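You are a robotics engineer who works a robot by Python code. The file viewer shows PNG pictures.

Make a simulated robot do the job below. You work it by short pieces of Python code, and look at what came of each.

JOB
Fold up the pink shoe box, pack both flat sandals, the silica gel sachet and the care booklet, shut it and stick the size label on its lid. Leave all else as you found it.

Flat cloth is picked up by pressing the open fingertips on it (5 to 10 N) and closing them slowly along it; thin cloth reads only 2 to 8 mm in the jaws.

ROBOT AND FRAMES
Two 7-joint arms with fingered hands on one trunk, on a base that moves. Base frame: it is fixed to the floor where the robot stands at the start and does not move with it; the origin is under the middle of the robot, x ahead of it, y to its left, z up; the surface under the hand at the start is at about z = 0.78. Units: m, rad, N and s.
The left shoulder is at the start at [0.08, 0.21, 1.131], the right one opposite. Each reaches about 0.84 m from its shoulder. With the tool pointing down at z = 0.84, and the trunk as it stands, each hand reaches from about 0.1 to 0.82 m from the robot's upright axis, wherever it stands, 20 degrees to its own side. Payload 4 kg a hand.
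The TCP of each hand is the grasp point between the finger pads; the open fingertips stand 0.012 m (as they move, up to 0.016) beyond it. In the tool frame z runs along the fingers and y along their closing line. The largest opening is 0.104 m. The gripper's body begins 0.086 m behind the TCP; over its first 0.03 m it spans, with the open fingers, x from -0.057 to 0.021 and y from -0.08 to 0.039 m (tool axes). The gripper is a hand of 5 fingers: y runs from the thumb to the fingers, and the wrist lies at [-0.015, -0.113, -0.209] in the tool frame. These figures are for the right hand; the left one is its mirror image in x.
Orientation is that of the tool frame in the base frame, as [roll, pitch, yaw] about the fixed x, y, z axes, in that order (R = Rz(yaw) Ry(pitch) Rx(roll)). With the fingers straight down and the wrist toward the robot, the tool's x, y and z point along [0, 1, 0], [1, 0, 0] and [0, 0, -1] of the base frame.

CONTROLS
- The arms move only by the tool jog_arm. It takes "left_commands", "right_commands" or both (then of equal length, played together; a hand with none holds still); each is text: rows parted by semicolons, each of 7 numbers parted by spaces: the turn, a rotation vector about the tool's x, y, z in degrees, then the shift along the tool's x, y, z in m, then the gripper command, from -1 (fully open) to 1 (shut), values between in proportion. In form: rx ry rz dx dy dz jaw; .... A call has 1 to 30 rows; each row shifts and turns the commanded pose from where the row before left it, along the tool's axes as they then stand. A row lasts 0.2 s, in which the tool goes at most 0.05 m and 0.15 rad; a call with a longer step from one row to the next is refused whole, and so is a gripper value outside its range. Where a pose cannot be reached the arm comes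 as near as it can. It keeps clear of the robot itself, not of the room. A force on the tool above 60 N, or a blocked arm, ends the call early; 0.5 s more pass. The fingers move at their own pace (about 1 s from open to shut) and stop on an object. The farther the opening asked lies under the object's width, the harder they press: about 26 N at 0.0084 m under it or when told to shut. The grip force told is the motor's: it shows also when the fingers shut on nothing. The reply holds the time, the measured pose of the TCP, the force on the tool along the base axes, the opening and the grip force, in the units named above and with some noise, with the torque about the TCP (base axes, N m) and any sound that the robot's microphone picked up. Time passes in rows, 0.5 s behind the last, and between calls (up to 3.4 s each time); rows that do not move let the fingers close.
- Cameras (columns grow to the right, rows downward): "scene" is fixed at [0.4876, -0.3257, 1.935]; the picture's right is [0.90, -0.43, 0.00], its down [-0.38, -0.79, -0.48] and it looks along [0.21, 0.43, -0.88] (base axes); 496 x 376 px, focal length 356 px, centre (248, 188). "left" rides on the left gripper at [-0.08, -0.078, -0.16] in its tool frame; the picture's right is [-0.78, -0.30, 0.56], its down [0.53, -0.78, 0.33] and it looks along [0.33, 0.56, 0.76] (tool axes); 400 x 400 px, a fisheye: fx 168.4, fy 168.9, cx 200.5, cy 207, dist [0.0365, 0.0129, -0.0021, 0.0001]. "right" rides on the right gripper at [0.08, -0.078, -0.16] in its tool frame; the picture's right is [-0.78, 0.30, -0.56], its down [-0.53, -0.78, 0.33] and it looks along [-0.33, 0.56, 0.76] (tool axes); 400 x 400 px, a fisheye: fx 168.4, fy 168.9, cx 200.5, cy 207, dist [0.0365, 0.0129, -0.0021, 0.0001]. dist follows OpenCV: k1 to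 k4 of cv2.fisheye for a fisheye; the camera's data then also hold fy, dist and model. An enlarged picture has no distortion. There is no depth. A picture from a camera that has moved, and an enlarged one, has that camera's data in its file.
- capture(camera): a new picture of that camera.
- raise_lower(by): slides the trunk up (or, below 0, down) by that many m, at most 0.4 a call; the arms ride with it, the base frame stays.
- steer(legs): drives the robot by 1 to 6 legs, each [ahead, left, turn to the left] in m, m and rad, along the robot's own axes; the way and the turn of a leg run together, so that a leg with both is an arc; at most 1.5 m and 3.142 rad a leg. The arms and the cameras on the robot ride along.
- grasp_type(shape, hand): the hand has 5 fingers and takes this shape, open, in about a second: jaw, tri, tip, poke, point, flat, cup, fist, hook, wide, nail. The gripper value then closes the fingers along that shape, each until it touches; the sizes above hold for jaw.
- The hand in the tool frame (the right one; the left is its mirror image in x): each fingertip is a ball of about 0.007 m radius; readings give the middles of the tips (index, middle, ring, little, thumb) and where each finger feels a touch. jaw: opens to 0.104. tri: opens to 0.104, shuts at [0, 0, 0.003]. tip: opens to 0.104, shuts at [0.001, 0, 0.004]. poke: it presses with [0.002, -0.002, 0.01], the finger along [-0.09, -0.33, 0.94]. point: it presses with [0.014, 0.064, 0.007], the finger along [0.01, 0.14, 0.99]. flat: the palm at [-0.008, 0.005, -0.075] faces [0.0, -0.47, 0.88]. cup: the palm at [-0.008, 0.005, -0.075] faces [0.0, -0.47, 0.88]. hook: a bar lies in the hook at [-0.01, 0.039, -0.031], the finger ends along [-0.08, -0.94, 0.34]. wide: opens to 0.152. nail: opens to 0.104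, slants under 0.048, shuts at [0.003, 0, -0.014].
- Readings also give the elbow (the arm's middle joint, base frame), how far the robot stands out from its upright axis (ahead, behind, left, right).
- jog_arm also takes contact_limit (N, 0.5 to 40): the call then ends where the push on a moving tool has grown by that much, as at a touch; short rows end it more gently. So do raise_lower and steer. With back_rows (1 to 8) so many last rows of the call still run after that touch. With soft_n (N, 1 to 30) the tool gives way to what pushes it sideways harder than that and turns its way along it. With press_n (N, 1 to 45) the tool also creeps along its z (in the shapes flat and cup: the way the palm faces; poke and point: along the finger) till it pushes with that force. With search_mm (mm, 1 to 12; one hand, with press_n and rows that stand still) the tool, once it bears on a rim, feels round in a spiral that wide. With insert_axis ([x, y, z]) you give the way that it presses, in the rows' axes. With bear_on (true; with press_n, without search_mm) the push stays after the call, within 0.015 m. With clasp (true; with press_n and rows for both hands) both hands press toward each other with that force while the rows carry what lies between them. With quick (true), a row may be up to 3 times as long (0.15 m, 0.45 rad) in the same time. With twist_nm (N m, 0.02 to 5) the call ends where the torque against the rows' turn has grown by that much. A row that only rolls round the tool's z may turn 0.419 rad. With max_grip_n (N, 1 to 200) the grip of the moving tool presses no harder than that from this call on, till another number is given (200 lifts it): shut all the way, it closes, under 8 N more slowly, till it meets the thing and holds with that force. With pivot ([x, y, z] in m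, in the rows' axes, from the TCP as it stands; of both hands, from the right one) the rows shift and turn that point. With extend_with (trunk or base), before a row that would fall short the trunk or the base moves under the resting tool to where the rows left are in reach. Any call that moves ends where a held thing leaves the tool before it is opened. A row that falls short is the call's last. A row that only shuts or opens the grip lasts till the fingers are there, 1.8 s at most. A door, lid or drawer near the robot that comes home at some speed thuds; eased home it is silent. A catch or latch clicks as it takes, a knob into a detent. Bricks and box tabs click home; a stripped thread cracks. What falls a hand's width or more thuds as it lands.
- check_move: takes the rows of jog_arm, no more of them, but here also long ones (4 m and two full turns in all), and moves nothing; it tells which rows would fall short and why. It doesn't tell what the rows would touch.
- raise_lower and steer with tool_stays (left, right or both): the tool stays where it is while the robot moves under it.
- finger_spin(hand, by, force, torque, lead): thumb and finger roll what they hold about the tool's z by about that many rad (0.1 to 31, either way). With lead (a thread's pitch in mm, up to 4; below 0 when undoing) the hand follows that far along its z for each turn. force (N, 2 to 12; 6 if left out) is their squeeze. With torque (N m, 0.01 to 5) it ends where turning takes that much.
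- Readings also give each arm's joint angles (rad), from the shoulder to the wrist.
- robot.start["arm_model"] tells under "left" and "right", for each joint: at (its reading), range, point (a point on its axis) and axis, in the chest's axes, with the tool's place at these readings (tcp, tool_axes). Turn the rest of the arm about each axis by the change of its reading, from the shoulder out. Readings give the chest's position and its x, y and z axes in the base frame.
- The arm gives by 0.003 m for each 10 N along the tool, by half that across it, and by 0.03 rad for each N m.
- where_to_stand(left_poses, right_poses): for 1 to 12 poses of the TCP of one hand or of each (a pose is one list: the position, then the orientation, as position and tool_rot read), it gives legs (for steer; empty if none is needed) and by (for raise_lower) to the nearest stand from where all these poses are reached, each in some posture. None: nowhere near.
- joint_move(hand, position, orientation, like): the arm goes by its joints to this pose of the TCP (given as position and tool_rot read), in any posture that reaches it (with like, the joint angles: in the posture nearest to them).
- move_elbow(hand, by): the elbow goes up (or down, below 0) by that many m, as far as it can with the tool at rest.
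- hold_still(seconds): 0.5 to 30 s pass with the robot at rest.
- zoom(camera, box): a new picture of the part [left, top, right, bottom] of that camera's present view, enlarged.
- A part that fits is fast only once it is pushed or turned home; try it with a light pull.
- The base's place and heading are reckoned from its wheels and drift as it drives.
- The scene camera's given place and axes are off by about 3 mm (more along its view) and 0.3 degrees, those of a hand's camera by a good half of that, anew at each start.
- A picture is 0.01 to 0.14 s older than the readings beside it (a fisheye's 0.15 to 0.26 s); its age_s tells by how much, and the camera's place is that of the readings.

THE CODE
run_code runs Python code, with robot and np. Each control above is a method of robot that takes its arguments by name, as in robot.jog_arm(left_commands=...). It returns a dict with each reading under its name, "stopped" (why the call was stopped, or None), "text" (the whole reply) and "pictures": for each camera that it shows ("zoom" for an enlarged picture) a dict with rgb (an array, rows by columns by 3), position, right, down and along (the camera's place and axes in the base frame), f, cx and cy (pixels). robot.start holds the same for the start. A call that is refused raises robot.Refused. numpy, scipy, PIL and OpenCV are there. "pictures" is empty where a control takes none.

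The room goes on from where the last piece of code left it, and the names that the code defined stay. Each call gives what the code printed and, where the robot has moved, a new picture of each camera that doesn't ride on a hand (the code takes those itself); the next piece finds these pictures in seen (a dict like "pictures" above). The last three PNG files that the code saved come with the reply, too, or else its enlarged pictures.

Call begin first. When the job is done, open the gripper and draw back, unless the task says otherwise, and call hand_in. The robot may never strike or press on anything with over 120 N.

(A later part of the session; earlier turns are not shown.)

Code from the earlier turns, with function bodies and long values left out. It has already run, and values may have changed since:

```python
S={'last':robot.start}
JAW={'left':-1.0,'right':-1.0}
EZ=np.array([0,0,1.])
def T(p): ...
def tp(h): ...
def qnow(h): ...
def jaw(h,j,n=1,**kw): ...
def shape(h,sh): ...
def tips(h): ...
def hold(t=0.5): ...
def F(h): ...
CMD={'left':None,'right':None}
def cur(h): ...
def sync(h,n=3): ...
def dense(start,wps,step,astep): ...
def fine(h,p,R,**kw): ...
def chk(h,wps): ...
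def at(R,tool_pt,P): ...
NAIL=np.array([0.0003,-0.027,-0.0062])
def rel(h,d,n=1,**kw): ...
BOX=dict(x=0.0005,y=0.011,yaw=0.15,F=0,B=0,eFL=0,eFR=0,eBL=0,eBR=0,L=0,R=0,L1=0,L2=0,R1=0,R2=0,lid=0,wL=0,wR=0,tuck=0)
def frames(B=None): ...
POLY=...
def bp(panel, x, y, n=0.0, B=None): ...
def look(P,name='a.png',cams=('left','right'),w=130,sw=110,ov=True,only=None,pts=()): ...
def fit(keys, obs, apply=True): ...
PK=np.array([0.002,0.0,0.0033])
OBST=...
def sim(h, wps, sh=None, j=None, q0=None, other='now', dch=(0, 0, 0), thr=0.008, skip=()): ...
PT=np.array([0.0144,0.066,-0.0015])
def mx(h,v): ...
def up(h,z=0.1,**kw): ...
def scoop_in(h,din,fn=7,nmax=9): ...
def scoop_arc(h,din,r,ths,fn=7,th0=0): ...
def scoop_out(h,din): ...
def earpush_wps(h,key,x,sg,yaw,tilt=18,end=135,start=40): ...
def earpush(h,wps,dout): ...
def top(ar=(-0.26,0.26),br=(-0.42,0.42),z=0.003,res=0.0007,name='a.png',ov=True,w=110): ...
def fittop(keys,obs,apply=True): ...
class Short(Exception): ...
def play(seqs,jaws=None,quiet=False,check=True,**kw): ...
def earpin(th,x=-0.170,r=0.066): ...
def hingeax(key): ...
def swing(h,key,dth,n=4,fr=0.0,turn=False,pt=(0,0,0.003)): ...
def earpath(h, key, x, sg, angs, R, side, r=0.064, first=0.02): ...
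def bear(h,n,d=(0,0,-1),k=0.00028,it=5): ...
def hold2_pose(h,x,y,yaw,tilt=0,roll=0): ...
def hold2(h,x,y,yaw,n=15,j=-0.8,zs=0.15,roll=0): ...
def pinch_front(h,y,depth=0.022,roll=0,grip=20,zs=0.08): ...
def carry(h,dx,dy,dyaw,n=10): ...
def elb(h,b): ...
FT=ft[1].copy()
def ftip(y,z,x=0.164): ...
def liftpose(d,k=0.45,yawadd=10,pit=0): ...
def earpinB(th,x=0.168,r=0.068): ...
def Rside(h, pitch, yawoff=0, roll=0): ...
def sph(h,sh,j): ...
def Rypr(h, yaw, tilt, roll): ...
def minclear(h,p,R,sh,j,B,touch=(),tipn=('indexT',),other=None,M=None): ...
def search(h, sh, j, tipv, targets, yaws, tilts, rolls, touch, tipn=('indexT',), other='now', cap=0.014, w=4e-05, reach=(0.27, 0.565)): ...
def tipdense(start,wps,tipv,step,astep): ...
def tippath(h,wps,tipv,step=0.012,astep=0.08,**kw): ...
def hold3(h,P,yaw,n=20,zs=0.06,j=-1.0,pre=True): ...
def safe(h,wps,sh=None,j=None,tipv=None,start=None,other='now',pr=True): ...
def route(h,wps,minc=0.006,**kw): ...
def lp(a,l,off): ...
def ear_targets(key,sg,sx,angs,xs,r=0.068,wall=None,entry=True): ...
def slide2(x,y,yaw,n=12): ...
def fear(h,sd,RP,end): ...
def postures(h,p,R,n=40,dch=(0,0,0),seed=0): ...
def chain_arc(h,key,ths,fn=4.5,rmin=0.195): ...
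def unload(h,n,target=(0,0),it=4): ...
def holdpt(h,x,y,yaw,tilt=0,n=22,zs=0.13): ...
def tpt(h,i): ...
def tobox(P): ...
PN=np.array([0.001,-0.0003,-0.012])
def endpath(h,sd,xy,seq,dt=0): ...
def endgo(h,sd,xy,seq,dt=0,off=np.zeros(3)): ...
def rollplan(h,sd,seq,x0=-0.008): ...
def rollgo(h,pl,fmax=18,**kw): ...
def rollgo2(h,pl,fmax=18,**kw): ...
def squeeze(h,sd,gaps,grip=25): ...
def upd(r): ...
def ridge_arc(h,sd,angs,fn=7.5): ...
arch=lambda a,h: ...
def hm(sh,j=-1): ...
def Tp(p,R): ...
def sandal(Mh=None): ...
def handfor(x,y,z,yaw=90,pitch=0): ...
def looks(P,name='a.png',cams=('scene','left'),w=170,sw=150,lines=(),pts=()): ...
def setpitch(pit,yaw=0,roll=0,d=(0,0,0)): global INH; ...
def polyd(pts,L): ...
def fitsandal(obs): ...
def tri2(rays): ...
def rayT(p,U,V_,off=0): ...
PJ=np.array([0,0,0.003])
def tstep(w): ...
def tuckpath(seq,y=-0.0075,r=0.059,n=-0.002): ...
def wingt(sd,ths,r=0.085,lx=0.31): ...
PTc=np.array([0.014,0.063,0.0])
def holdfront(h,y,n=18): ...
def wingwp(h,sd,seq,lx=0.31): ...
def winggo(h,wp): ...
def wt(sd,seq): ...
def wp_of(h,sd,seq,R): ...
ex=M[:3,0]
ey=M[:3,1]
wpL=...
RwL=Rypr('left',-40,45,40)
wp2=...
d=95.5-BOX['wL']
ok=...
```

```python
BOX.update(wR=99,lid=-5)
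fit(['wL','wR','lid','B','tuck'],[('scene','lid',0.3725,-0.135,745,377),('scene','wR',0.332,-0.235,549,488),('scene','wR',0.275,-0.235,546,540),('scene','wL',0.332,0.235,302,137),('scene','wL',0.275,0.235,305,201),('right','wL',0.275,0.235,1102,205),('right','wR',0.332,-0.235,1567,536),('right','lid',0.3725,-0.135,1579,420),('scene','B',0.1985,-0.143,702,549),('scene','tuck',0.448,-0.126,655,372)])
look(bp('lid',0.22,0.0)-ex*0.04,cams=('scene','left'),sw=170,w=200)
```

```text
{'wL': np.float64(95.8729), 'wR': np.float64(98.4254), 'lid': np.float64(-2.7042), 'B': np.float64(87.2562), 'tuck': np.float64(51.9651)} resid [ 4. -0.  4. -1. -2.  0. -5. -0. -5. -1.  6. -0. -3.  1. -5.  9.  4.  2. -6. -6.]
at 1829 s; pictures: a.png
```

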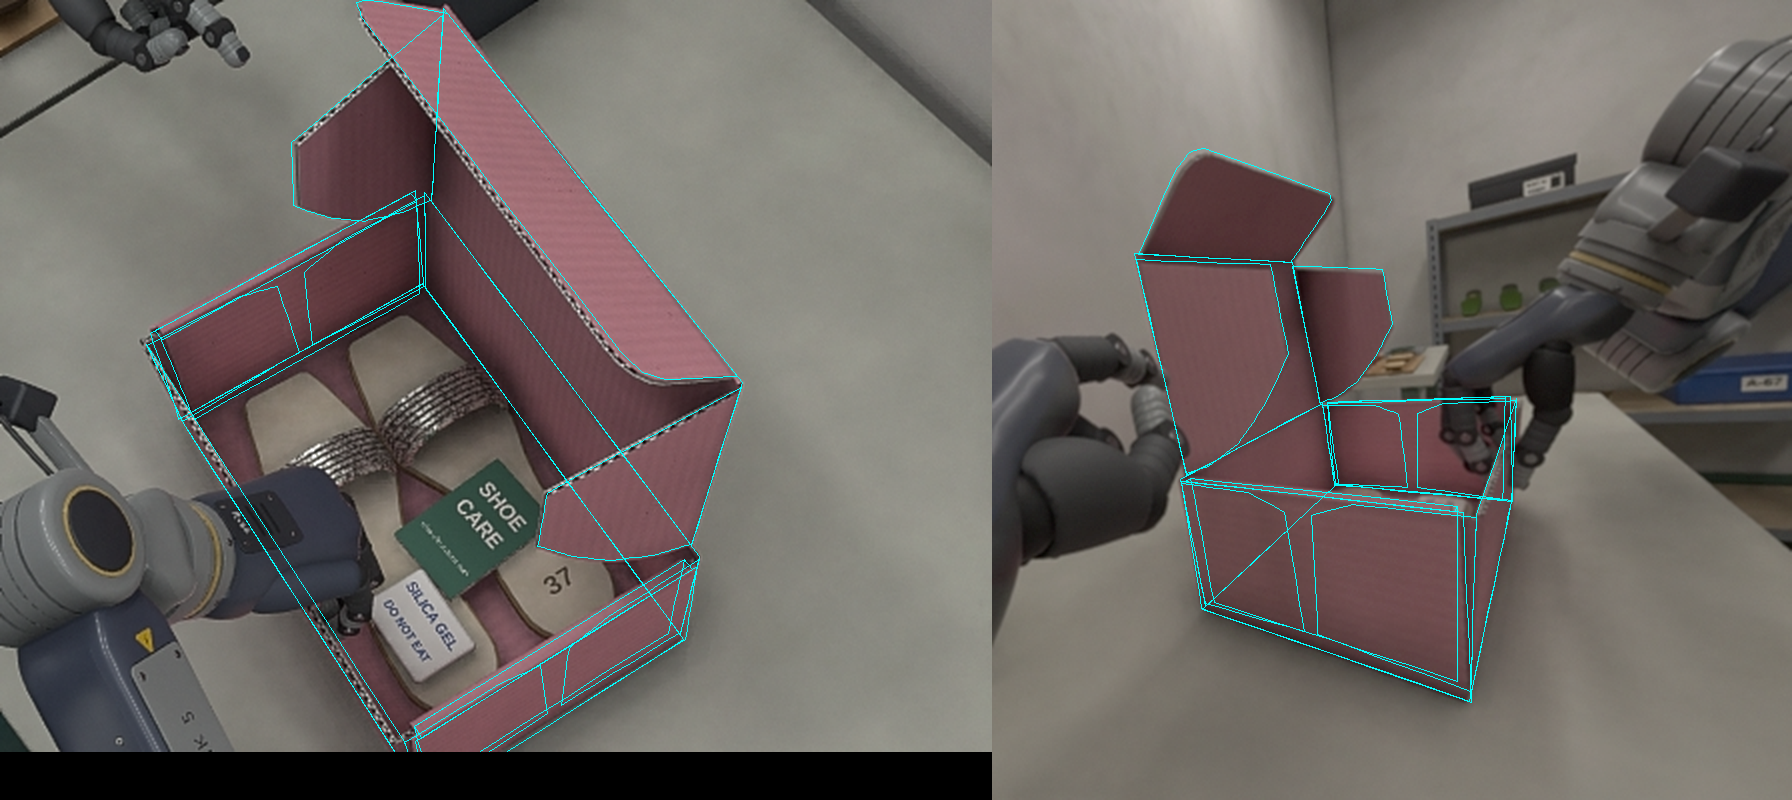

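```python
M=frames()['base']; ex=M[:3,0]; ey=M[:3,1]
lam=BOX['lid']
tg=wt('L',[(96,lam,0.13,0.315,0.025),(96,lam,0.088,0.315,0.02),(92,lam,0.088,0.315,0.0085)])
tg=[(P,dict(wL=BOX['wL'] if i<2 else 92)) for i,(P,ch) in enumerate(tg)]
wpn=search('left','point',-1,mx('left',PTc),tg,[-30,-20,-10,0,10],[15,30,45,60],[-20,0,20,40],('wL',),reach=(0.3,0.56))
q=sim('left',wpn,'point',-1,thr=0.02)
```

```text
{'wL': np.float64(95.8729)} (-30, 15, 20) 31 wL/indexM
{'wL': np.float64(95.8729)} (10, 15, -20) 18 other
{'wL': 92} (10, 15, -20) 11 wL/indexM
[-0.037  0.158  0.217] {'wL': np.float64(95.8729)} q [ 1.1  1.  -1.1  2.   1.4 -1.2  0.1]  []
[-0.013  0.124  0.223] {'wL': np.float64(95.8729)} q [ 0.4  1.8 -1.6  1.9  0.9 -1.9  1.5]  ['wL/indexT 12', 'OTHER fore/fore 27']
[-0.014  0.142  0.223] {'wL': 92} q [ 0.4  1.8 -1.6  2.   0.9 -1.8  1.6]  ['wL/indexT 0']
at 1829 s; pictures: none, as the robot has not moved
```

```python
import inspect
looks(bp('base',0.02,0,0.12),'a.png',cams=('scene','left'),w=170,sw=150)
look(bp('base',0.02,0,0.12),'b.png',cams=('right',),w=190)
print(POLY.keys()); print(OBST); print(PT,PTc,PJ,PN,NAIL,PK,FT)
print(tp('left'),tp('right'))
```

```text
dict_keys(['base', 'F', 'B', 'lid', 'tuck', 'eFL', 'eBL', 'L', 'L1', 'L2', 'wL', 'eFR', 'eBR', 'R', 'R1', 'R2', 'wR'])
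{'disp': ([0.25, 0.285, 0], [0.37, 0.41, 0.085]), 'board': ([0.24, -0.72, 0], [0.46, -0.235, 0.33]), 'wall': ([0.48, -2, -1], [1, 2, 2]), 'table': ([-0.248, -2, -0.04], [0.48, 2, 0]), 'nbL': ([-0.11, 0.46, 0], [0.4, 1.0, 0.07])}
[ 0.0144  0.066  -0.0015] [0.014 0.063 0.   ] [0.    0.    0.003] [ 0.001  -0.0003 -0.012 ] [ 0.0003 -0.027  -0.0062] [0.002  0.     0.0033] [-0.0115  0.1065 -0.0183]
(array([0.0468, 0.2749, 0.1476]), array([[ 0.8408,  0.5413,  0.0006],
       [ 0.2938, -0.4555, -0.8404],
       [-0.4547,  0.7068, -0.542 ]])) (array([-0.0783,  0.0092,  0.0738]), array([[ 0.0995,  0.995 ,  0.0009],
       [ 0.995 , -0.0995,  0.0029],
       [ 0.003 ,  0.0006, -1.    ]]))
at 1829 s; pictures: a.png, b.png
```

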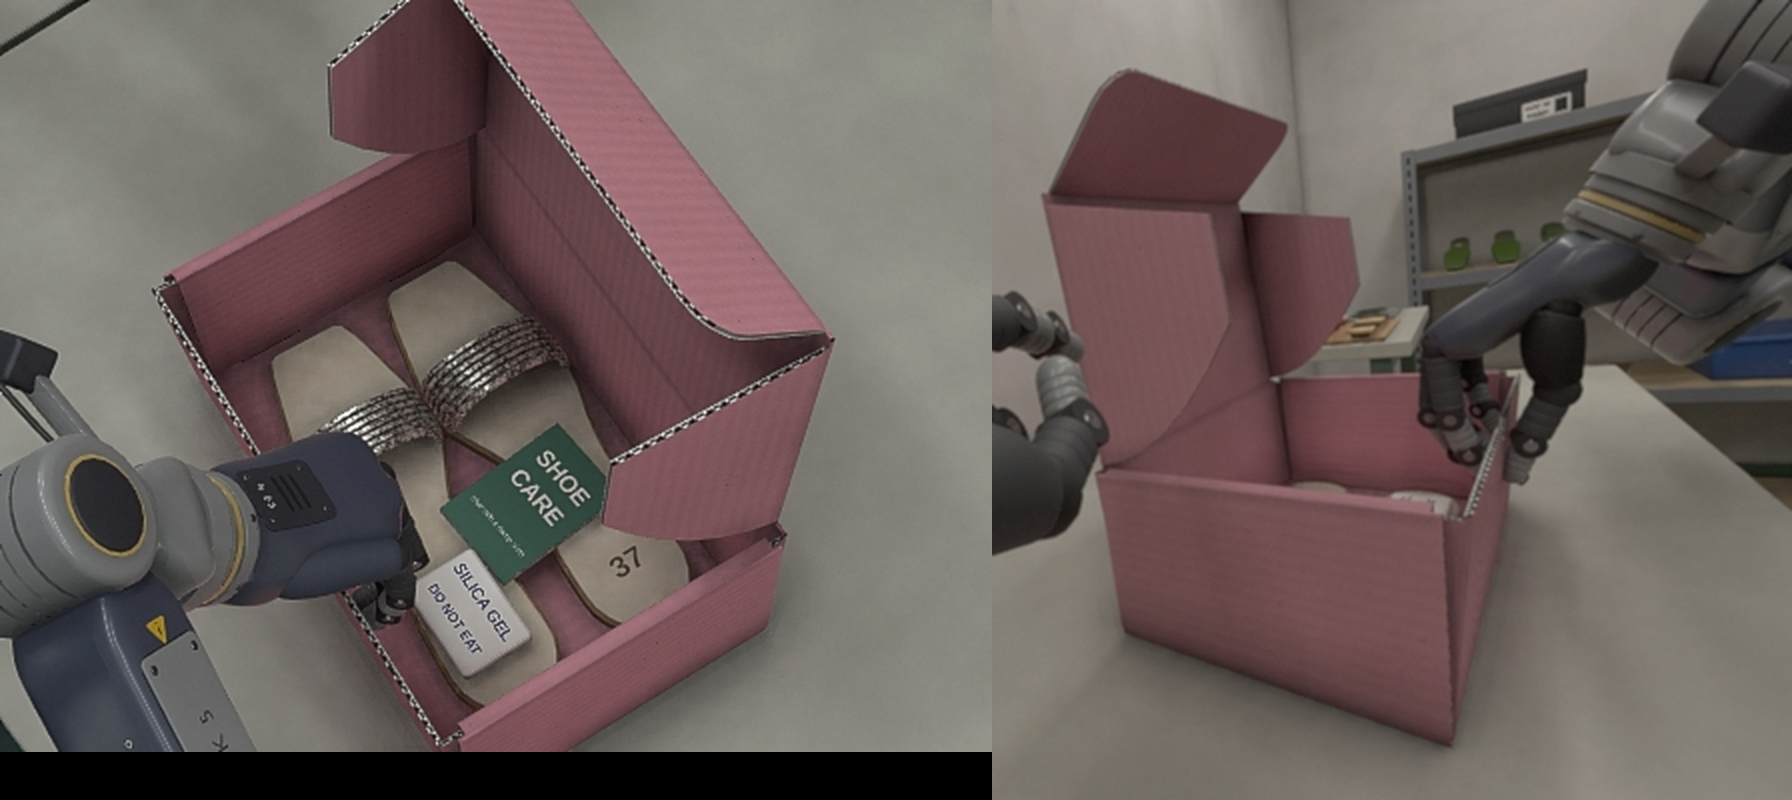

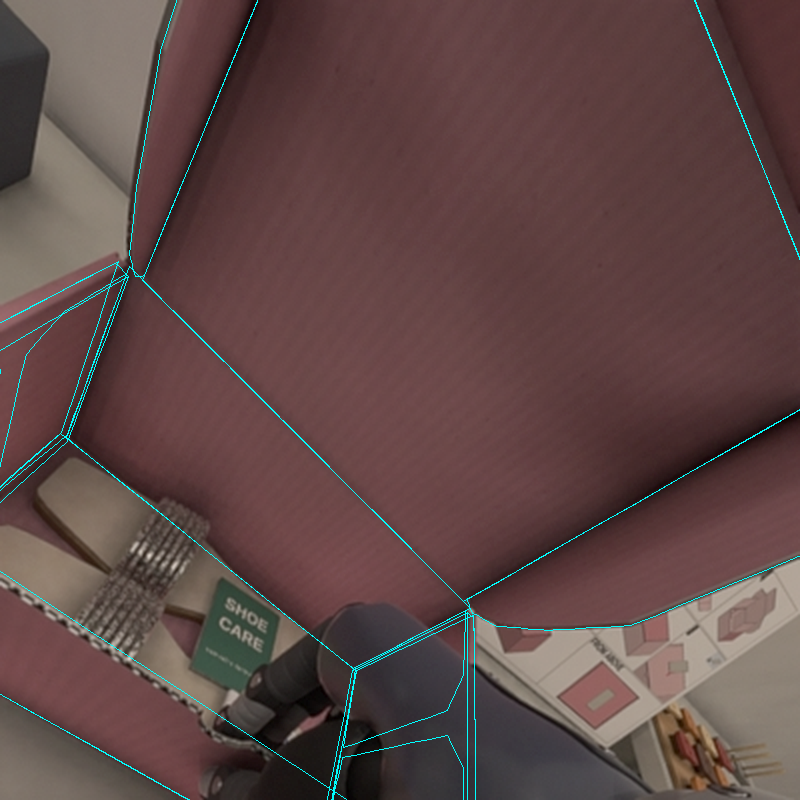

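```python
print(F('right'))
rel('right',(0,0,0.004),2); jaw('right',0.35,2); rel('right',(0,0,0.07),4)
p,R=tp('right'); print(p)
sim('right',[(p+[-0.05,-0.06,0.03],R)])
route('right',[(p+[-0.05,-0.06,0.03],R)])
look(bp('base',0.02,0,0.12),'a.png',cams=('scene','right'),w=190,sw=150)
```

```text
[ 0.2698  1.0664 13.6   ]
[-0.0792  0.0089  0.1438]
[-0.129 -0.051  0.174]  q [ 0.4  1.7 -1.5  2.2  1.1 -1.7  1.9]  []
clear: ['30 F/indexT']
at 1834 s; pictures: scene, a.png
```

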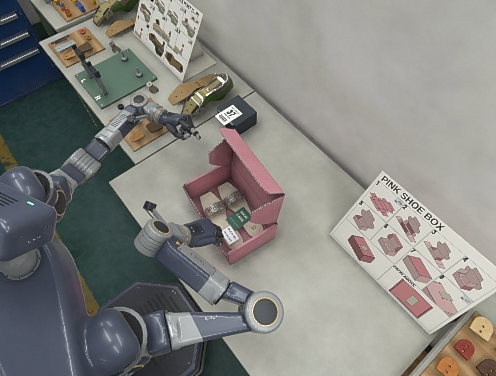

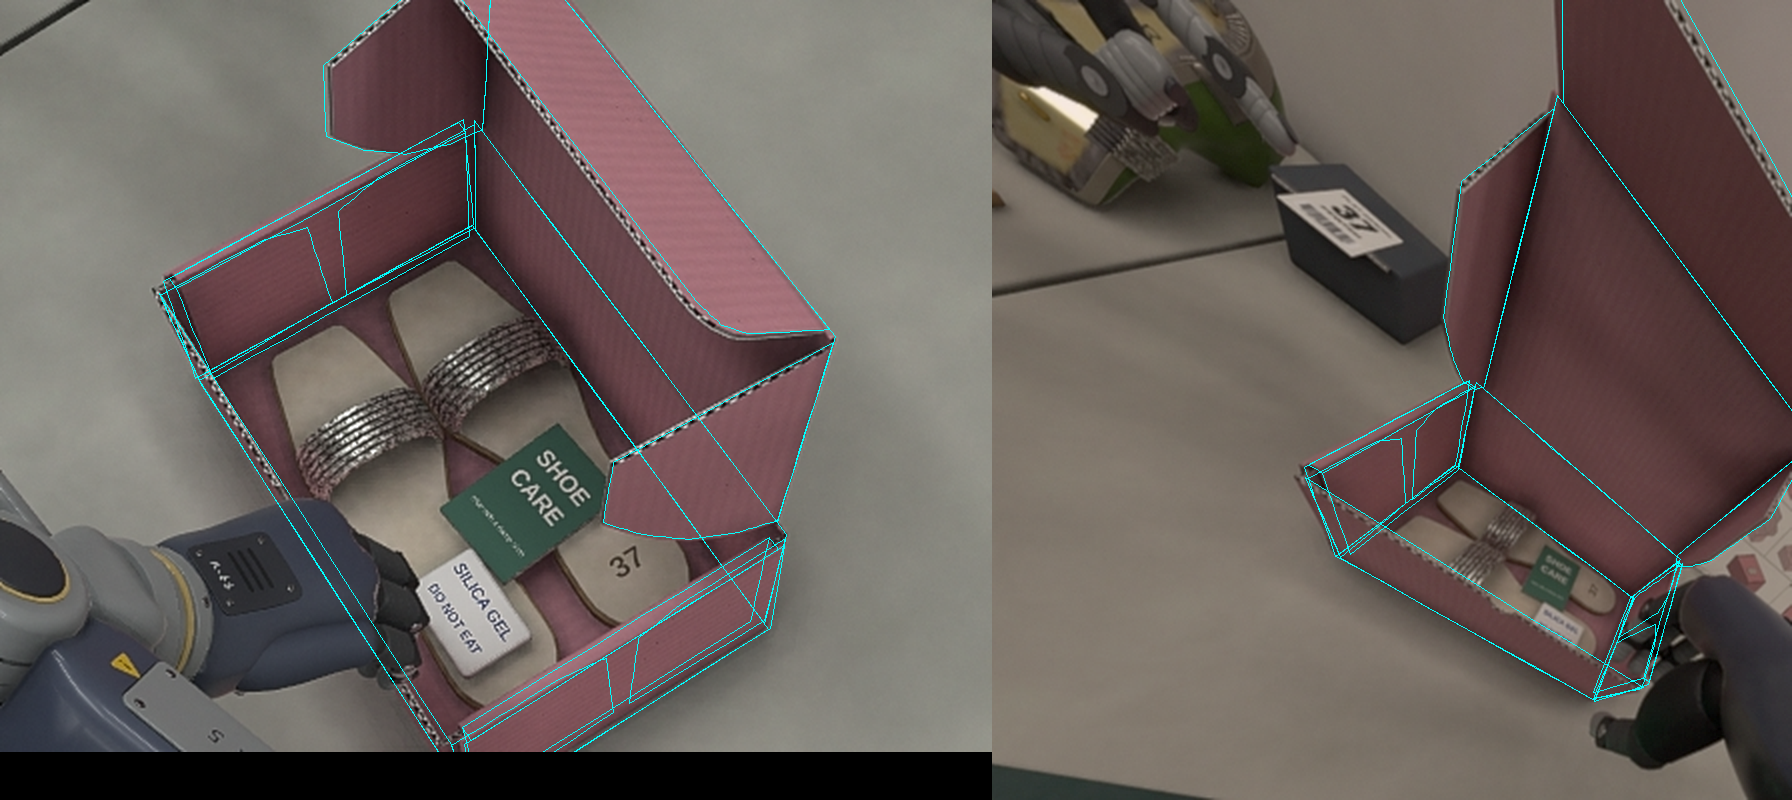

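```python
lam=BOX['lid']
tg=wt('R',[(98.4,lam,0.088,0.315,0.025),(98.4,lam,0.088,0.315,0.0085),(90,lam,0.088,0.315,0.0085)])
wpr=search('right','point',-1,PTc,tg,range(-40,41,10),range(0,71,10),range(-40,41,20),('wR',))
```

```text
{'wR': 98.4, 'lid': np.float64(-2.7042)} (-40, 0, -40) 31 wR/indexM
{'wR': 98.4, 'lid': np.float64(-2.7042)} (-40, 0, -40) 15 wR/indexM
{'wR': 90, 'lid': np.float64(-2.7042)} (-40, 0, -40) 14 wR/indexM
at 1834 s; pictures: none, as the robot has not moved
```

```python
print([np.round(j['range'],2) for j in robot.start['arm_model']['right']['joints']] if 'joints' in robot.start['arm_model']['right'] else robot.start['arm_model']['right'].keys())
for c in [(-10,30,-20),(-10,40,0),(0,50,0),(-20,40,-20)]:
    print(c); sim('right',wp_of('right','R',[(98.4,lam,0.088,0.315,0.025),(90,lam,0.088,0.315,0.0085)],Rypr('right',*c)),sh='point',thr=0.02)
print(qnow('left').round(2))
for c in [(10,30,-20),(10,40,0),(0,50,0),(20,40,-20)]:
    print(c); sim('left',wp_of('left','L',[(96,lam,0.088,0.315,0.025),(90,lam,0.088,0.315,0.0085)],Rypr('left',*c)),sh='point',thr=0.02,other=None)
```

```text
dict_keys(['at', 'range', 'point', 'axis', 'slides', 'tcp', 'tool_axes'])
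(-10, 30, -20)
[-0.028 -0.084  0.207] {'wR': 98.4, 'lid': np.float64(-2.7042)} q [ 0.1  1.9 -1.9  2.   0.8 -2.   2. ]  ['wR/indexT 18']
[-0.036 -0.112  0.207] {'wR': 90, 'lid': np.float64(-2.7042)} q [ 0.2  1.9 -1.9  2.1  0.8 -2.   2. ]  ['wR/indexT 1']
(-10, 40, 0)
[-0.02  -0.086  0.194] {'wR': 98.4, 'lid': np.float64(-2.7042)} q [ 0.4  1.5 -1.9  2.2  0.1 -1.9  2. ]  ['wR/indexM 14']
[-0.027 -0.114  0.194] {'wR': 90, 'lid': np.float64(-2.7042)} q [ 0.6  1.5 -1.9  2.3 -0.  -1.9  1.8]  ['wR/indexT -0']
(0, 50, 0)
[-0.01  -0.095  0.186] {'wR': 98.4, 'lid': np.float64(-2.7042)} q [ 0.7  1.3 -2.1  2.2 -0.5 -1.6  1.8]  ['wR/indexM 11']
[-0.018 -0.123  0.186] {'wR': 90, 'lid': np.float64(-2.7042)} q [ 0.9  1.2 -2.1  2.3 -0.6 -1.5  1.7]  ['wR/indexT -2']
(-20, 40, -20)
[-0.022 -0.075  0.197] {'wR': 98.4, 'lid': np.float64(-2.7042)} q [-0.2  2.  -2.3  1.8  1.1 -2.   2.3]  ['wR/indexT 17']
[-0.03  -0.104  0.198] {'wR': 90, 'lid': np.float64(-2.7042)} q [-0.2  2.  -2.3  1.9  1.1 -2.   2.3]  ['wR/indexT 1']
[ 0.92  0.93 -0.83  0.8   2.19 -1.6  -1.13]
(10, 30, -20)
[-0.008  0.12   0.207] {'wL': 96, 'lid': np.float64(-2.7042)} q [-0.   0.6 -0.8  2.  -0.7 -1.9  0.5]  ['wL/indexT 17']
[-0.009  0.146  0.207] {'wL': 90, 'lid': np.float64(-2.7042)} q [-0.1  0.5 -0.7  2.  -0.8 -1.8  0.4]  ['wL/indexT 0']
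(10, 40, 0)
[-0.     0.122  0.194] {'wL': 96, 'lid': np.float64(-2.7042)} q [ 0.4  0.3 -1.1  2.2 -0.7 -1.4  0.7]  ['wL/indexT 17']
[-0.     0.148  0.194] {'wL': 90, 'lid': np.float64(-2.7042)} q [ 0.5  0.2 -1.1  2.2 -0.6 -1.3  0.6]  ['wL/indexT 0']
(0, 50, 0)
[0.009 0.131 0.186] {'wL': 96, 'lid': np.float64(-2.7042)} q [ 1.1 -0.3 -1.3  2.2 -0.3 -0.5 -0. ]  ['wL/indexM 15']
[0.009 0.157 0.186] {'wL': 90, 'lid': np.float64(-2.7042)} q [ 1.  -0.2 -1.1  2.2 -0.2 -0.6 -0. ]  ['wL/indexT 0']
(20, 40, -20)
[-0.003  0.112  0.198] {'wL': 96, 'lid': np.float64(-2.7042)} q [-0.2  0.5 -0.8  1.8 -1.1 -1.8  0.7]  ['wL/indexT 17']
[-0.003  0.137  0.198] {'wL': 90, 'lid': np.float64(-2.7042)} q [-0.2  0.4 -0.6  1.9 -1.1 -1.7  0.7]  ['wL/indexT 0']
at 1834 s; pictures: none, as the robot has not moved
```

```python
print(robot.start['arm_model']['right']['range'])
shape('right','point'); print(JAW)
Rr=Rypr('right',-10,30,-20)
w0=wp_of('right','R',[(98.4,lam,0.15,0.315,0.025),(98.4,lam,0.088,0.315,0.022)],Rr)
route('right',[w0[0][:2],w0[1][:2]]); sync('right'); hold(0.5); print(F('right'),tobox(tips('right')[0]),tobox(w0[1][0]+Rr@PTc))
look(bp('wR',0.315,-0.22),'a.png',cams=('scene','right'),w=110,sw=70,only=('wR','lid','R','R2'))
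```

```text
[[-1.8675, 1.8675], [-1.15192, 2.16421], [-2.56563, 2.56563], [0.03491, 2.56563], [-2.86234, 2.86234], [-2.00713, 2.00713], [-3.00197, 3.00197]]
{'left': -1, 'right': -1.0}
clear: ['46 wR/indexT', '14 wR/indexT']
  !! right off by [-0.0006  0.0031 -0.0066] 0.039 F [ 0.2 -1.4  0.3]
[ 0.6541 -0.2687  0.6   ] [ 0.0227 -0.0972  0.2263] [ 0.0223 -0.1004  0.2343]
at 1841 s; pictures: scene, a.png
```

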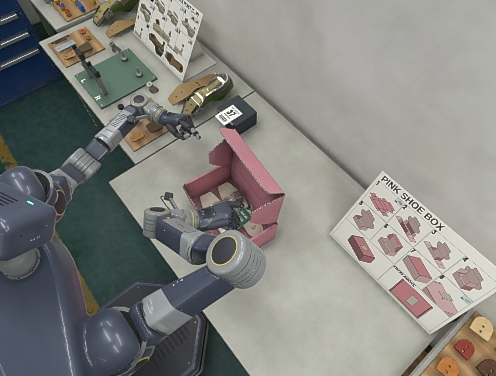

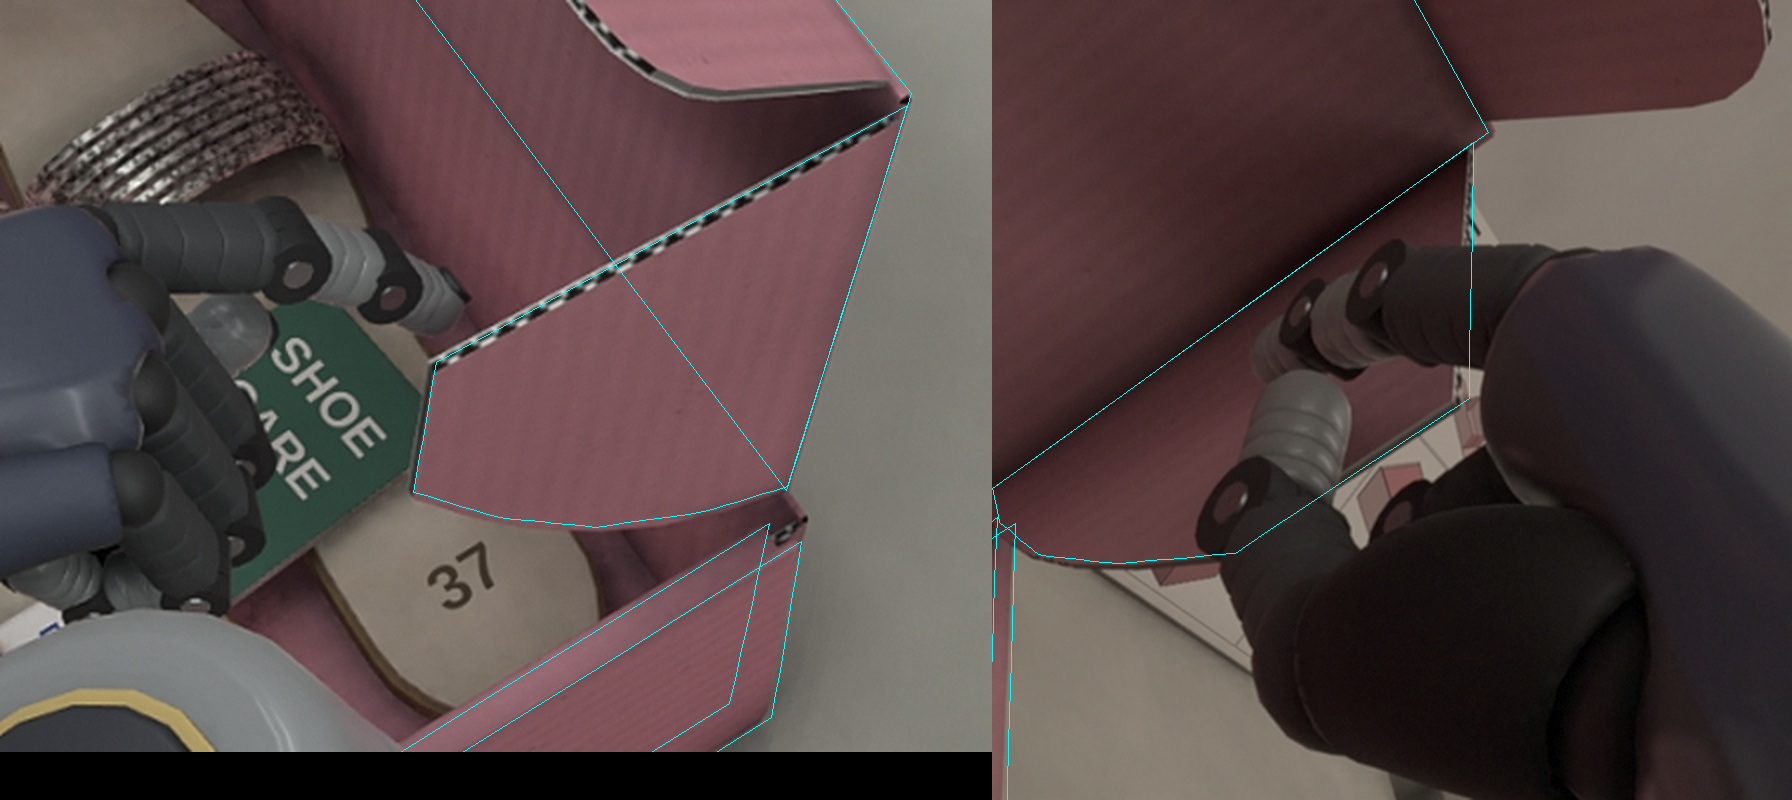

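```python
Rr=Rypr('right',-12,42,-10)
w0=wp_of('right','R',[(98.4,lam,0.088,0.315,0.018)],Rr)
tippath('right',[w0[0][:2]],PTc); sync('right'); tippath('right',[w0[0][:2]],PTc); hold(0.5)
print(F('right'),tobox(tips('right')[0]),tobox(w0[0][0]+Rr@PTc),qnow('right').round(2))
winggo('right',wp_of('right','R',[(th,lam,0.088,0.315,0.0085) for th in (98,95,92.5)],Rr))
hold(0.5); print(F('right'),tobox(tips('right')[0]))
look(bp('wR',0.315,-0.22),'a.png',cams=('scene','right'),w=110,sw=70,only=('wR','lid','R','R2'))
```

```text
[-0.1191  0.7522  0.2   ] [ 0.0238 -0.1041  0.2351] [ 0.0217 -0.1043  0.2344] [ 0.05  1.89 -2.2   2.09  0.64 -1.97  2.33]
{'wR': 98, 'lid': np.float64(-2.7042)} [ 1.7  0.5 -0.5] [-0.2 -0.7 -0.1] None
{'wR': 95, 'lid': np.float64(-2.7042)} [0.6 0.3 0.2] [0.7 0.1 0.4] None
{'wR': 92.5, 'lid': np.float64(-2.7042)} [ 0.1  0.6 -0.6] [-0.4 -0.7 -0.2] None
[-0.4123  0.0012  0.8   ] [ 0.0189 -0.123   0.2355]
at 1847 s; pictures: scene, a.png
```

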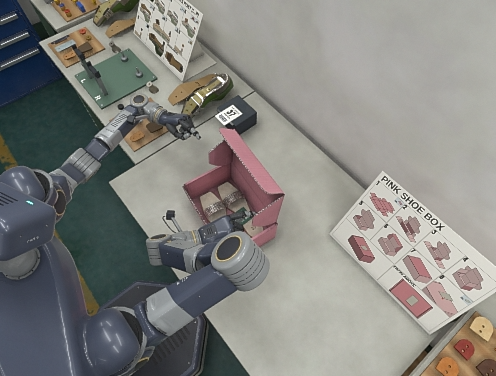

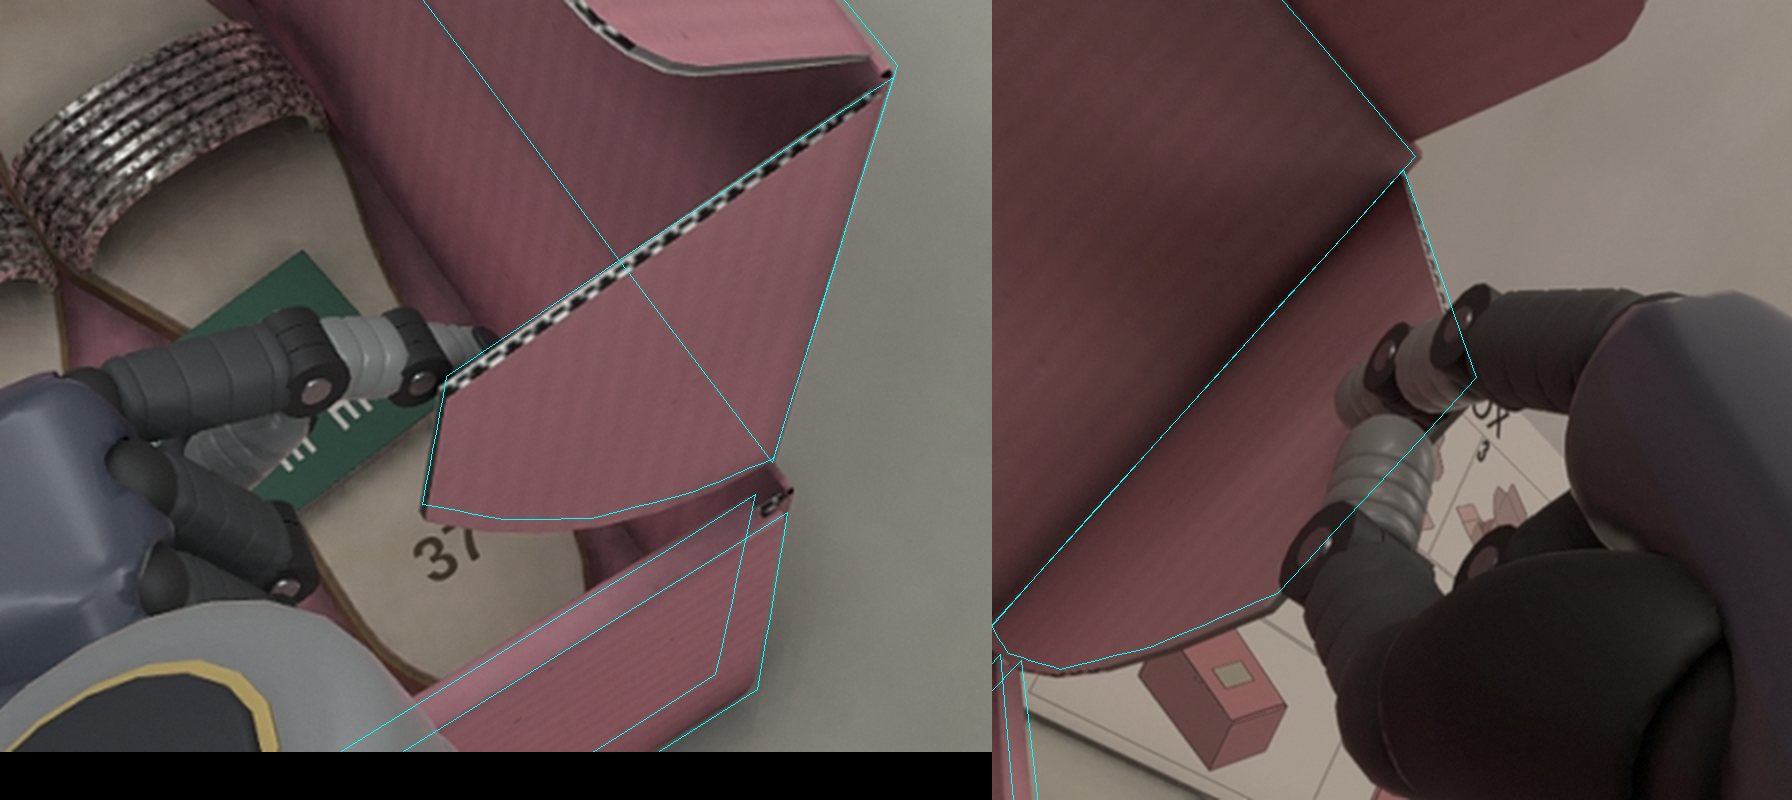

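```python
w0=wp_of('right','R',[(96,lam,0.088,0.315,0.02),(96,lam,0.15,0.315,0.02)],Rr)
tippath('right',[w[:2] for w in w0],PTc)
look(bp('wR',0.315,-0.22),'a.png',cams=('scene','right'),w=110,sw=70,only=('wR','lid','R','R2'))
```

```text
Traceback (most recent call last):
  File "code232", line 2, in <module>
    tippath('right',[w[:2] for w in w0],PTc)
    ~~~~~~~^^^^^^^^^^^^^^^^^^^^^^^^^^^^^^^^^
  File "code77", line 8, in tippath
    def tippath(h,wps,tipv,step=0.012,astep=0.08,**kw): return play({h:tipdense(cur(h),wps,tipv,step,astep)},**kw)
                                                               ~~~~^^^^^^^^^^^^^^^^^^^^^^^^^^^^^^^^^^^^^^^^^^^^^^^
  File "code34", line 9, in play
    if 'fall short' in t: raise Short(t.split('\n')[0][:400])
                          ^^^^^^^^^^^^^^^^^^^^^^^^^^^^^^^^^^^
Short: right hand would fall short: row 7, 8 (row 7: the arm would meet the robot's body; short by 0.004 m and 0.0 rad; another posture of the arm reaches the last pose; with extend_with the robot looks for a place from which the rows are in reach)
at 1847 s; pictures: scene
```

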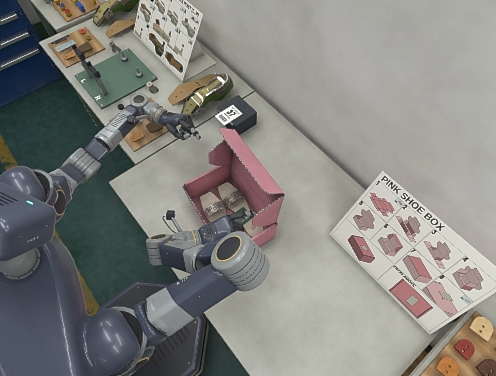

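```python
w0=wp_of('right','R',[(96,lam,0.088,0.315,0.016),(96,lam,0.125,0.315,0.014)],Rr)
tippath('right',[w[:2] for w in w0],PTc)
p,R=tp('right'); print(p)
R2=Rypr('right',10,42,0); P2=at(R2,PTc,bp('base',-0.04,-0.22)+EZ*0.235)
print(chk('right',[(P2,R2)])); safe('right',[(P2,R2)],tipv=PTc)
look(bp('wR',0.315,-0.22),'a.png',cams=('scene','right'),w=110,sw=70,only=('wR','lid','R','R2'))
```

```text
[-0.06   -0.0911  0.1966]
right hand would fall short: row 1 (row 1: the arm would meet the robot's body; short by 0.087 m and 0.349 rad; another posture of the arm reaches the last pose; with extend_with the robot looks for a place from which the rows are in reach)
clear: ['18 wR/indexT']
at 1849 s; pictures: scene, a.png
```

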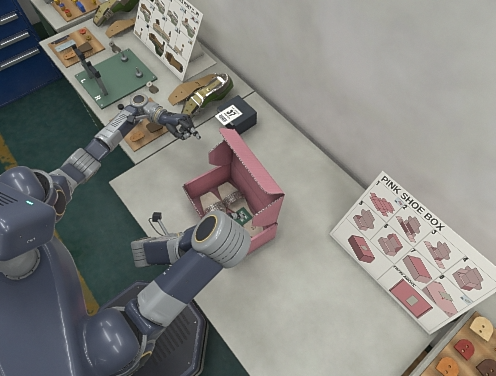

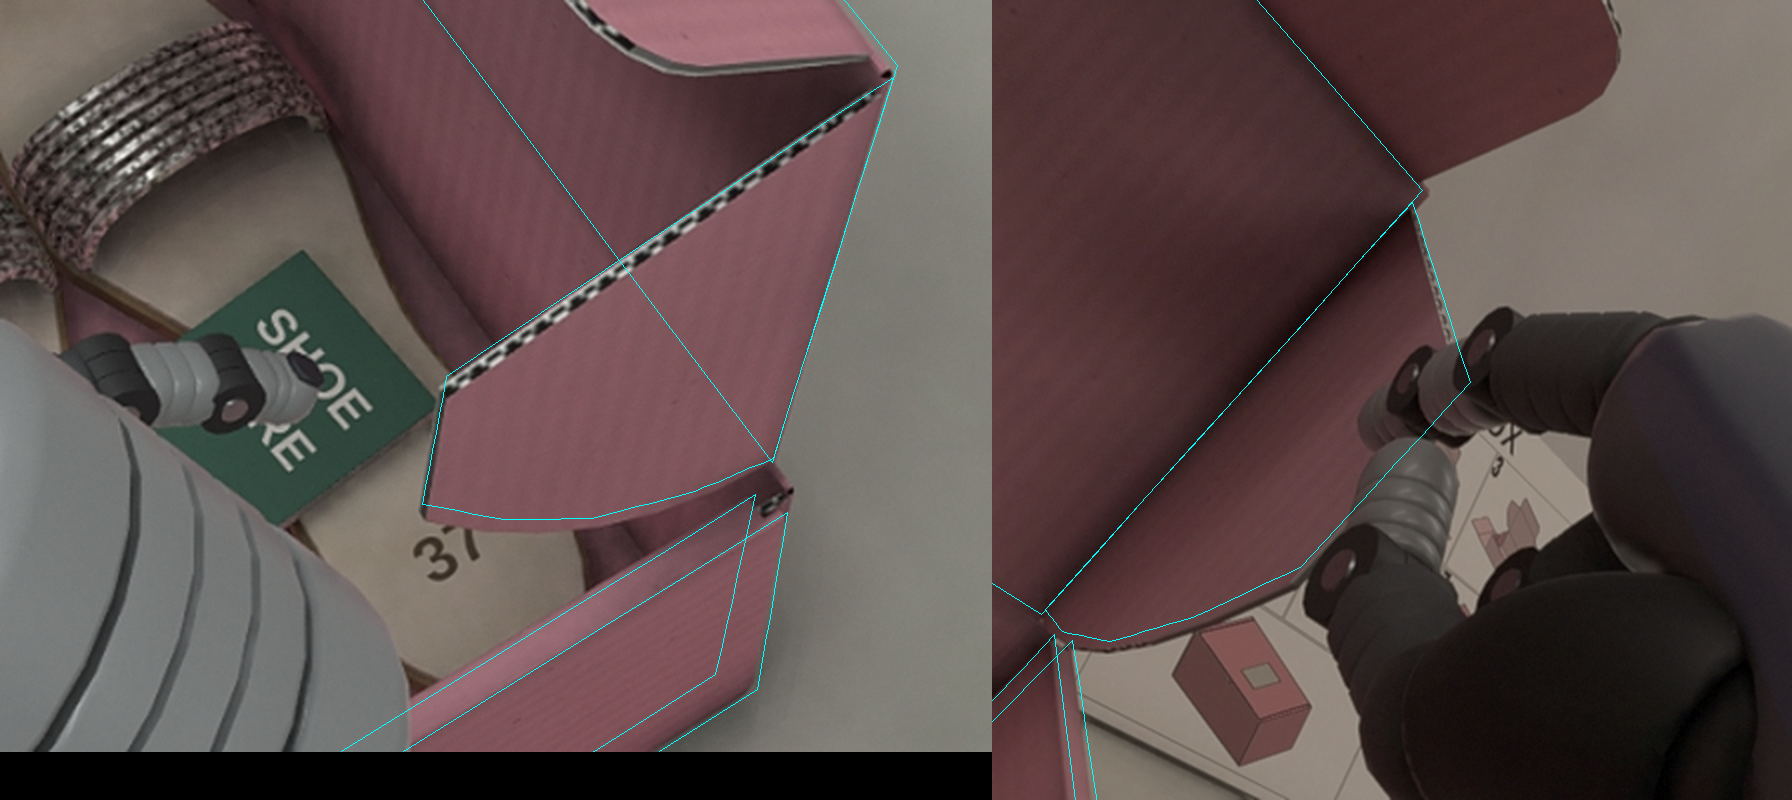

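```python
BOX['wR']=91.3
print(qnow('right').round(2), T(S['last']['right_elbow']) if 'right_elbow' in S['last'] else S['last'].keys())
p,R=tp('right')
for c,P in [((-12,30,-10),(-0.03,-0.2,0.235)),((10,25,-10),(-0.03,-0.2,0.235)),((30,25,-10),(-0.03,-0.2,0.235)),((30,42,-10),(-0.03,-0.13,0.235)),((-12,42,-10),(-0.02,-0.2,0.235))]:
    R2=Rypr('right',*c); P2=at(R2,PTc,bp('base',P[0],P[1])+EZ*P[2])
    print(c,P,chk('right',tipdense(cur('right'),[(P2,R2)],PTc,0.02,0.1))[:200]); safe('right',[(P2,R2)],tipv=PTc)
```

```text
[-0.09  1.96 -2.26  2.18  0.82 -2.02  2.52] [-0.146  -0.1903  0.4863]
(-12, 30, -10) (-0.03, -0.2, 0.235) right hand would fall short: row 3, 5 (row 3: the arm would meet the robot's body; short by 0.008 m and 0.017 rad; another posture of the arm reaches the last pose; with extend_with the robot looks fo
clear: ['17 wR/indexT']
(10, 25, -10) (-0.03, -0.2, 0.235) right hand would fall short: row 1, 3, 5, 6 (row 1: the arm would meet the robot's body; short by 0.008 m and 0.035 rad; the last pose is in reach with the trunk moved by 0.05 m; with extend_with the 
clear: ['17 wR/indexT']
(30, 25, -10) (-0.03, -0.2, 0.235) right hand would fall short: row 1, 3, 5, 6, 7, 8 (row 1: the arm would meet the robot's body; short by 0.007 m and 0.035 rad; another posture of the arm reaches the last pose; with extend_with the ro
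clear: ['17 wR/indexT']
(30, 42, -10) (-0.03, -0.13, 0.235) right hand would fall short: row 4 (row 4: the arm would meet the robot's body; short by 0.006 m and 0.07 rad; another posture of the arm reaches the last pose; with extend_with the robot looks for a 
clear: ['24 wR/indexT']
(-12, 42, -10) (-0.02, -0.2, 0.235) every row is in reach
clear: ['14 wR/indexT']
at 1849 s; pictures: scene
```

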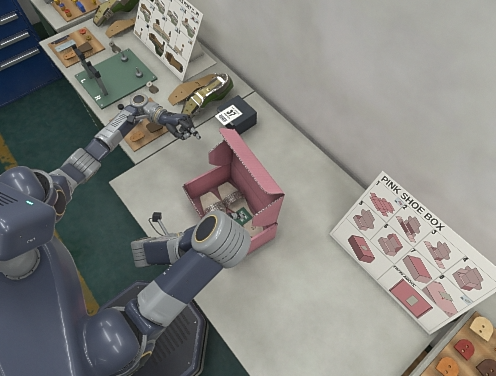

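```python
r=upd(robot.raise_lower(by=0.12,tool_stays='both')); print(r['stopped']); CMD['left']=CMD['right']=None
print(qnow('right').round(2), T(r['right_elbow']), qnow('left').round(2), T(r['left_elbow']), tp('right')[0], tp('left')[0], T(r['chest_position']) if 'chest_position' in r else [k for k in r if 'chest' in k])
for c,P in [((-12,30,-10),(-0.03,-0.2,0.235)),((10,25,-10),(-0.03,-0.25,0.235)),((-12,42,-10),(-0.02,-0.2,0.235))]:
    R2=Rypr('right',*c); P2=at(R2,PTc,bp('base',P[0],P[1])+EZ*P[2])
    print(c,P,chk('right',tipdense(cur('right'),[(P2,R2)],PTc,0.02,0.1))[:200]); safe('right',[(P2,R2)],tipv=PTc)
```

```text
None
[-0.24  1.59 -2.55  1.94  0.68 -2.01  2.74] [-0.1206 -0.1425  0.5049] [ 0.72  0.93 -0.84  0.27  2.21 -1.72 -1.56] [-0.2557  0.3843  0.2934] [-0.0592 -0.0927  0.1943] [0.0464 0.2746 0.1465] ['chest position', 'chest axes']
(-12, 30, -10) (-0.03, -0.2, 0.235) every row is in reach
clear: ['15 wR/indexT']
(10, 25, -10) (-0.03, -0.25, 0.235) right hand would fall short: row 9 (row 9: the arm would meet the robot's body; short by 0.007 m and 0.017 rad; another posture of the arm reaches the last pose; with extend_with the robot looks for a
clear: ['14 wR/indexT']
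(-12, 42, -10) (-0.02, -0.2, 0.235) right hand would fall short: row 2, 3, 4, 5 (row 2: joint 3, 6 at its end (1 is at the shoulder); short by 0.019 m and 0.0 rad; another posture of the arm reaches the last pose; with extend_with the r
clear: ['13 wR/indexT']
at 1851 s; pictures: scene
```

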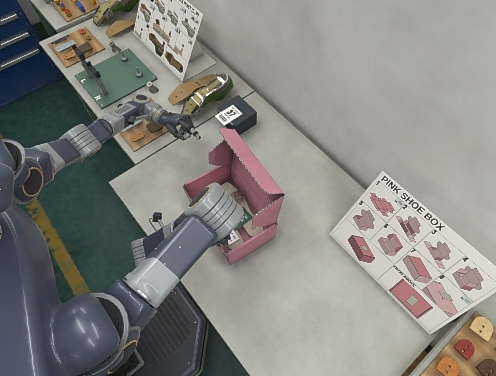

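```python
R2=Rypr('right',-12,30,-10); P2=at(R2,PTc,bp('base',-0.03,-0.2)+EZ*0.235)
tippath('right',[(P2,R2)],PTc,step=0.02,astep=0.1)
print(qnow('right').round(2), T(S['last']['right_elbow']))
elb('right',-0.1); print(tp('right')[0], F('right'))
```

```text
[ 0.17  1.73 -2.56  2.29  0.47 -1.87  2.66] [-0.1282 -0.2606  0.5451]
right elbow [-0.1729 -0.373   0.437 ] [ 0.56  1.39 -2.33  2.29  0.03 -2.    2.13]
[-0.0907 -0.1811  0.2087] [-0.7055 -0.7498 -0.8   ]
at 1854 s; pictures: scene
```

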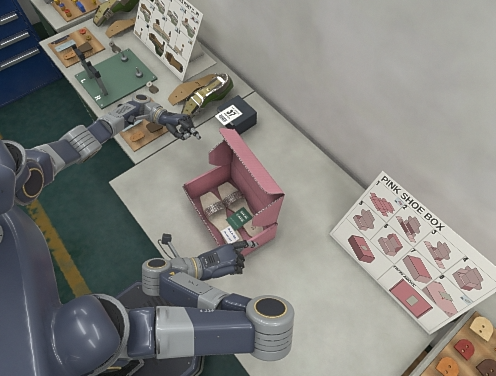

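```python
Rl=Rypr('left',-5,35,-15)
p,R=tp('left')
wl=[(p+[-0.06,0.0,0.06],R),(at(Rl,mx('left',PTc),bp('base',-0.035,0.2)+EZ*0.235),Rl)]+[w[:2] for w in wp_of('left','L',[(96,lam,0.125,0.315,0.02),(96,lam,0.088,0.315,0.018)],Rl)]
sim('left',wl,thr=0.02); safe('left',wl); print(chk('left',dense(cur('left'),wl,0.04,0.15)))
```

```text
[-0.014  0.275  0.208]  q [ 1.   0.7 -0.8  0.9  2.  -1.7 -1.2]  []
[-0.048  0.239  0.203]  q [ 1.1 -0.6 -0.7  2.2  0.3 -0.6 -0.9]  []
[-0.039  0.14   0.205]  q [ 1.1 -0.8 -1.   2.1 -0.2 -0.4 -0.7]  []
[-0.002  0.142  0.201]  q [ 1.3 -0.7 -1.2  2.  -0.3 -0.4 -0.6]  ['wL/indexT 11']
clear: ['72 nbL/wrist', '76 wL/indexT', '17 wL/indexT', '11 wL/indexT']
every row is in reach
at 1854 s; pictures: scene
```

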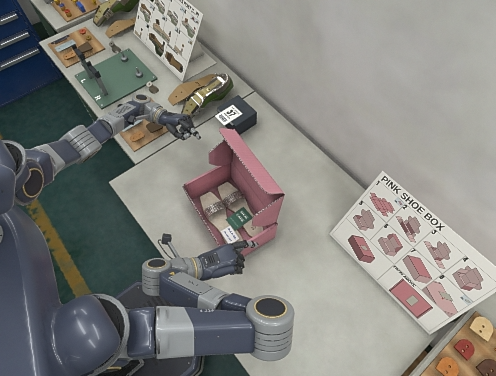

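```python
route('left',wl[:3]); sync('left'); fine('left',*wl[3],step=0.012); hold(0.5)
print(F('left'),tobox(tips('left')[0]),tobox(wl[3][0]+Rl@mx('left',PTc)),qnow('left').round(2))
look(bp('wL',0.315,0.22),'a.png',cams=('scene','left'),w=110,sw=70,only=('wL','lid','L','L2'))
```

```text
clear: ['72 nbL/wrist', '76 wL/indexT', '17 wL/indexT']
[-0.8024 -0.7253  0.2   ] [0.0188 0.109  0.2327] [0.0205 0.1079 0.2345] [ 0.73 -0.24 -1.03  2.03 -0.74 -0.7   0.28]
at 1865 s; pictures: scene, a.png
```

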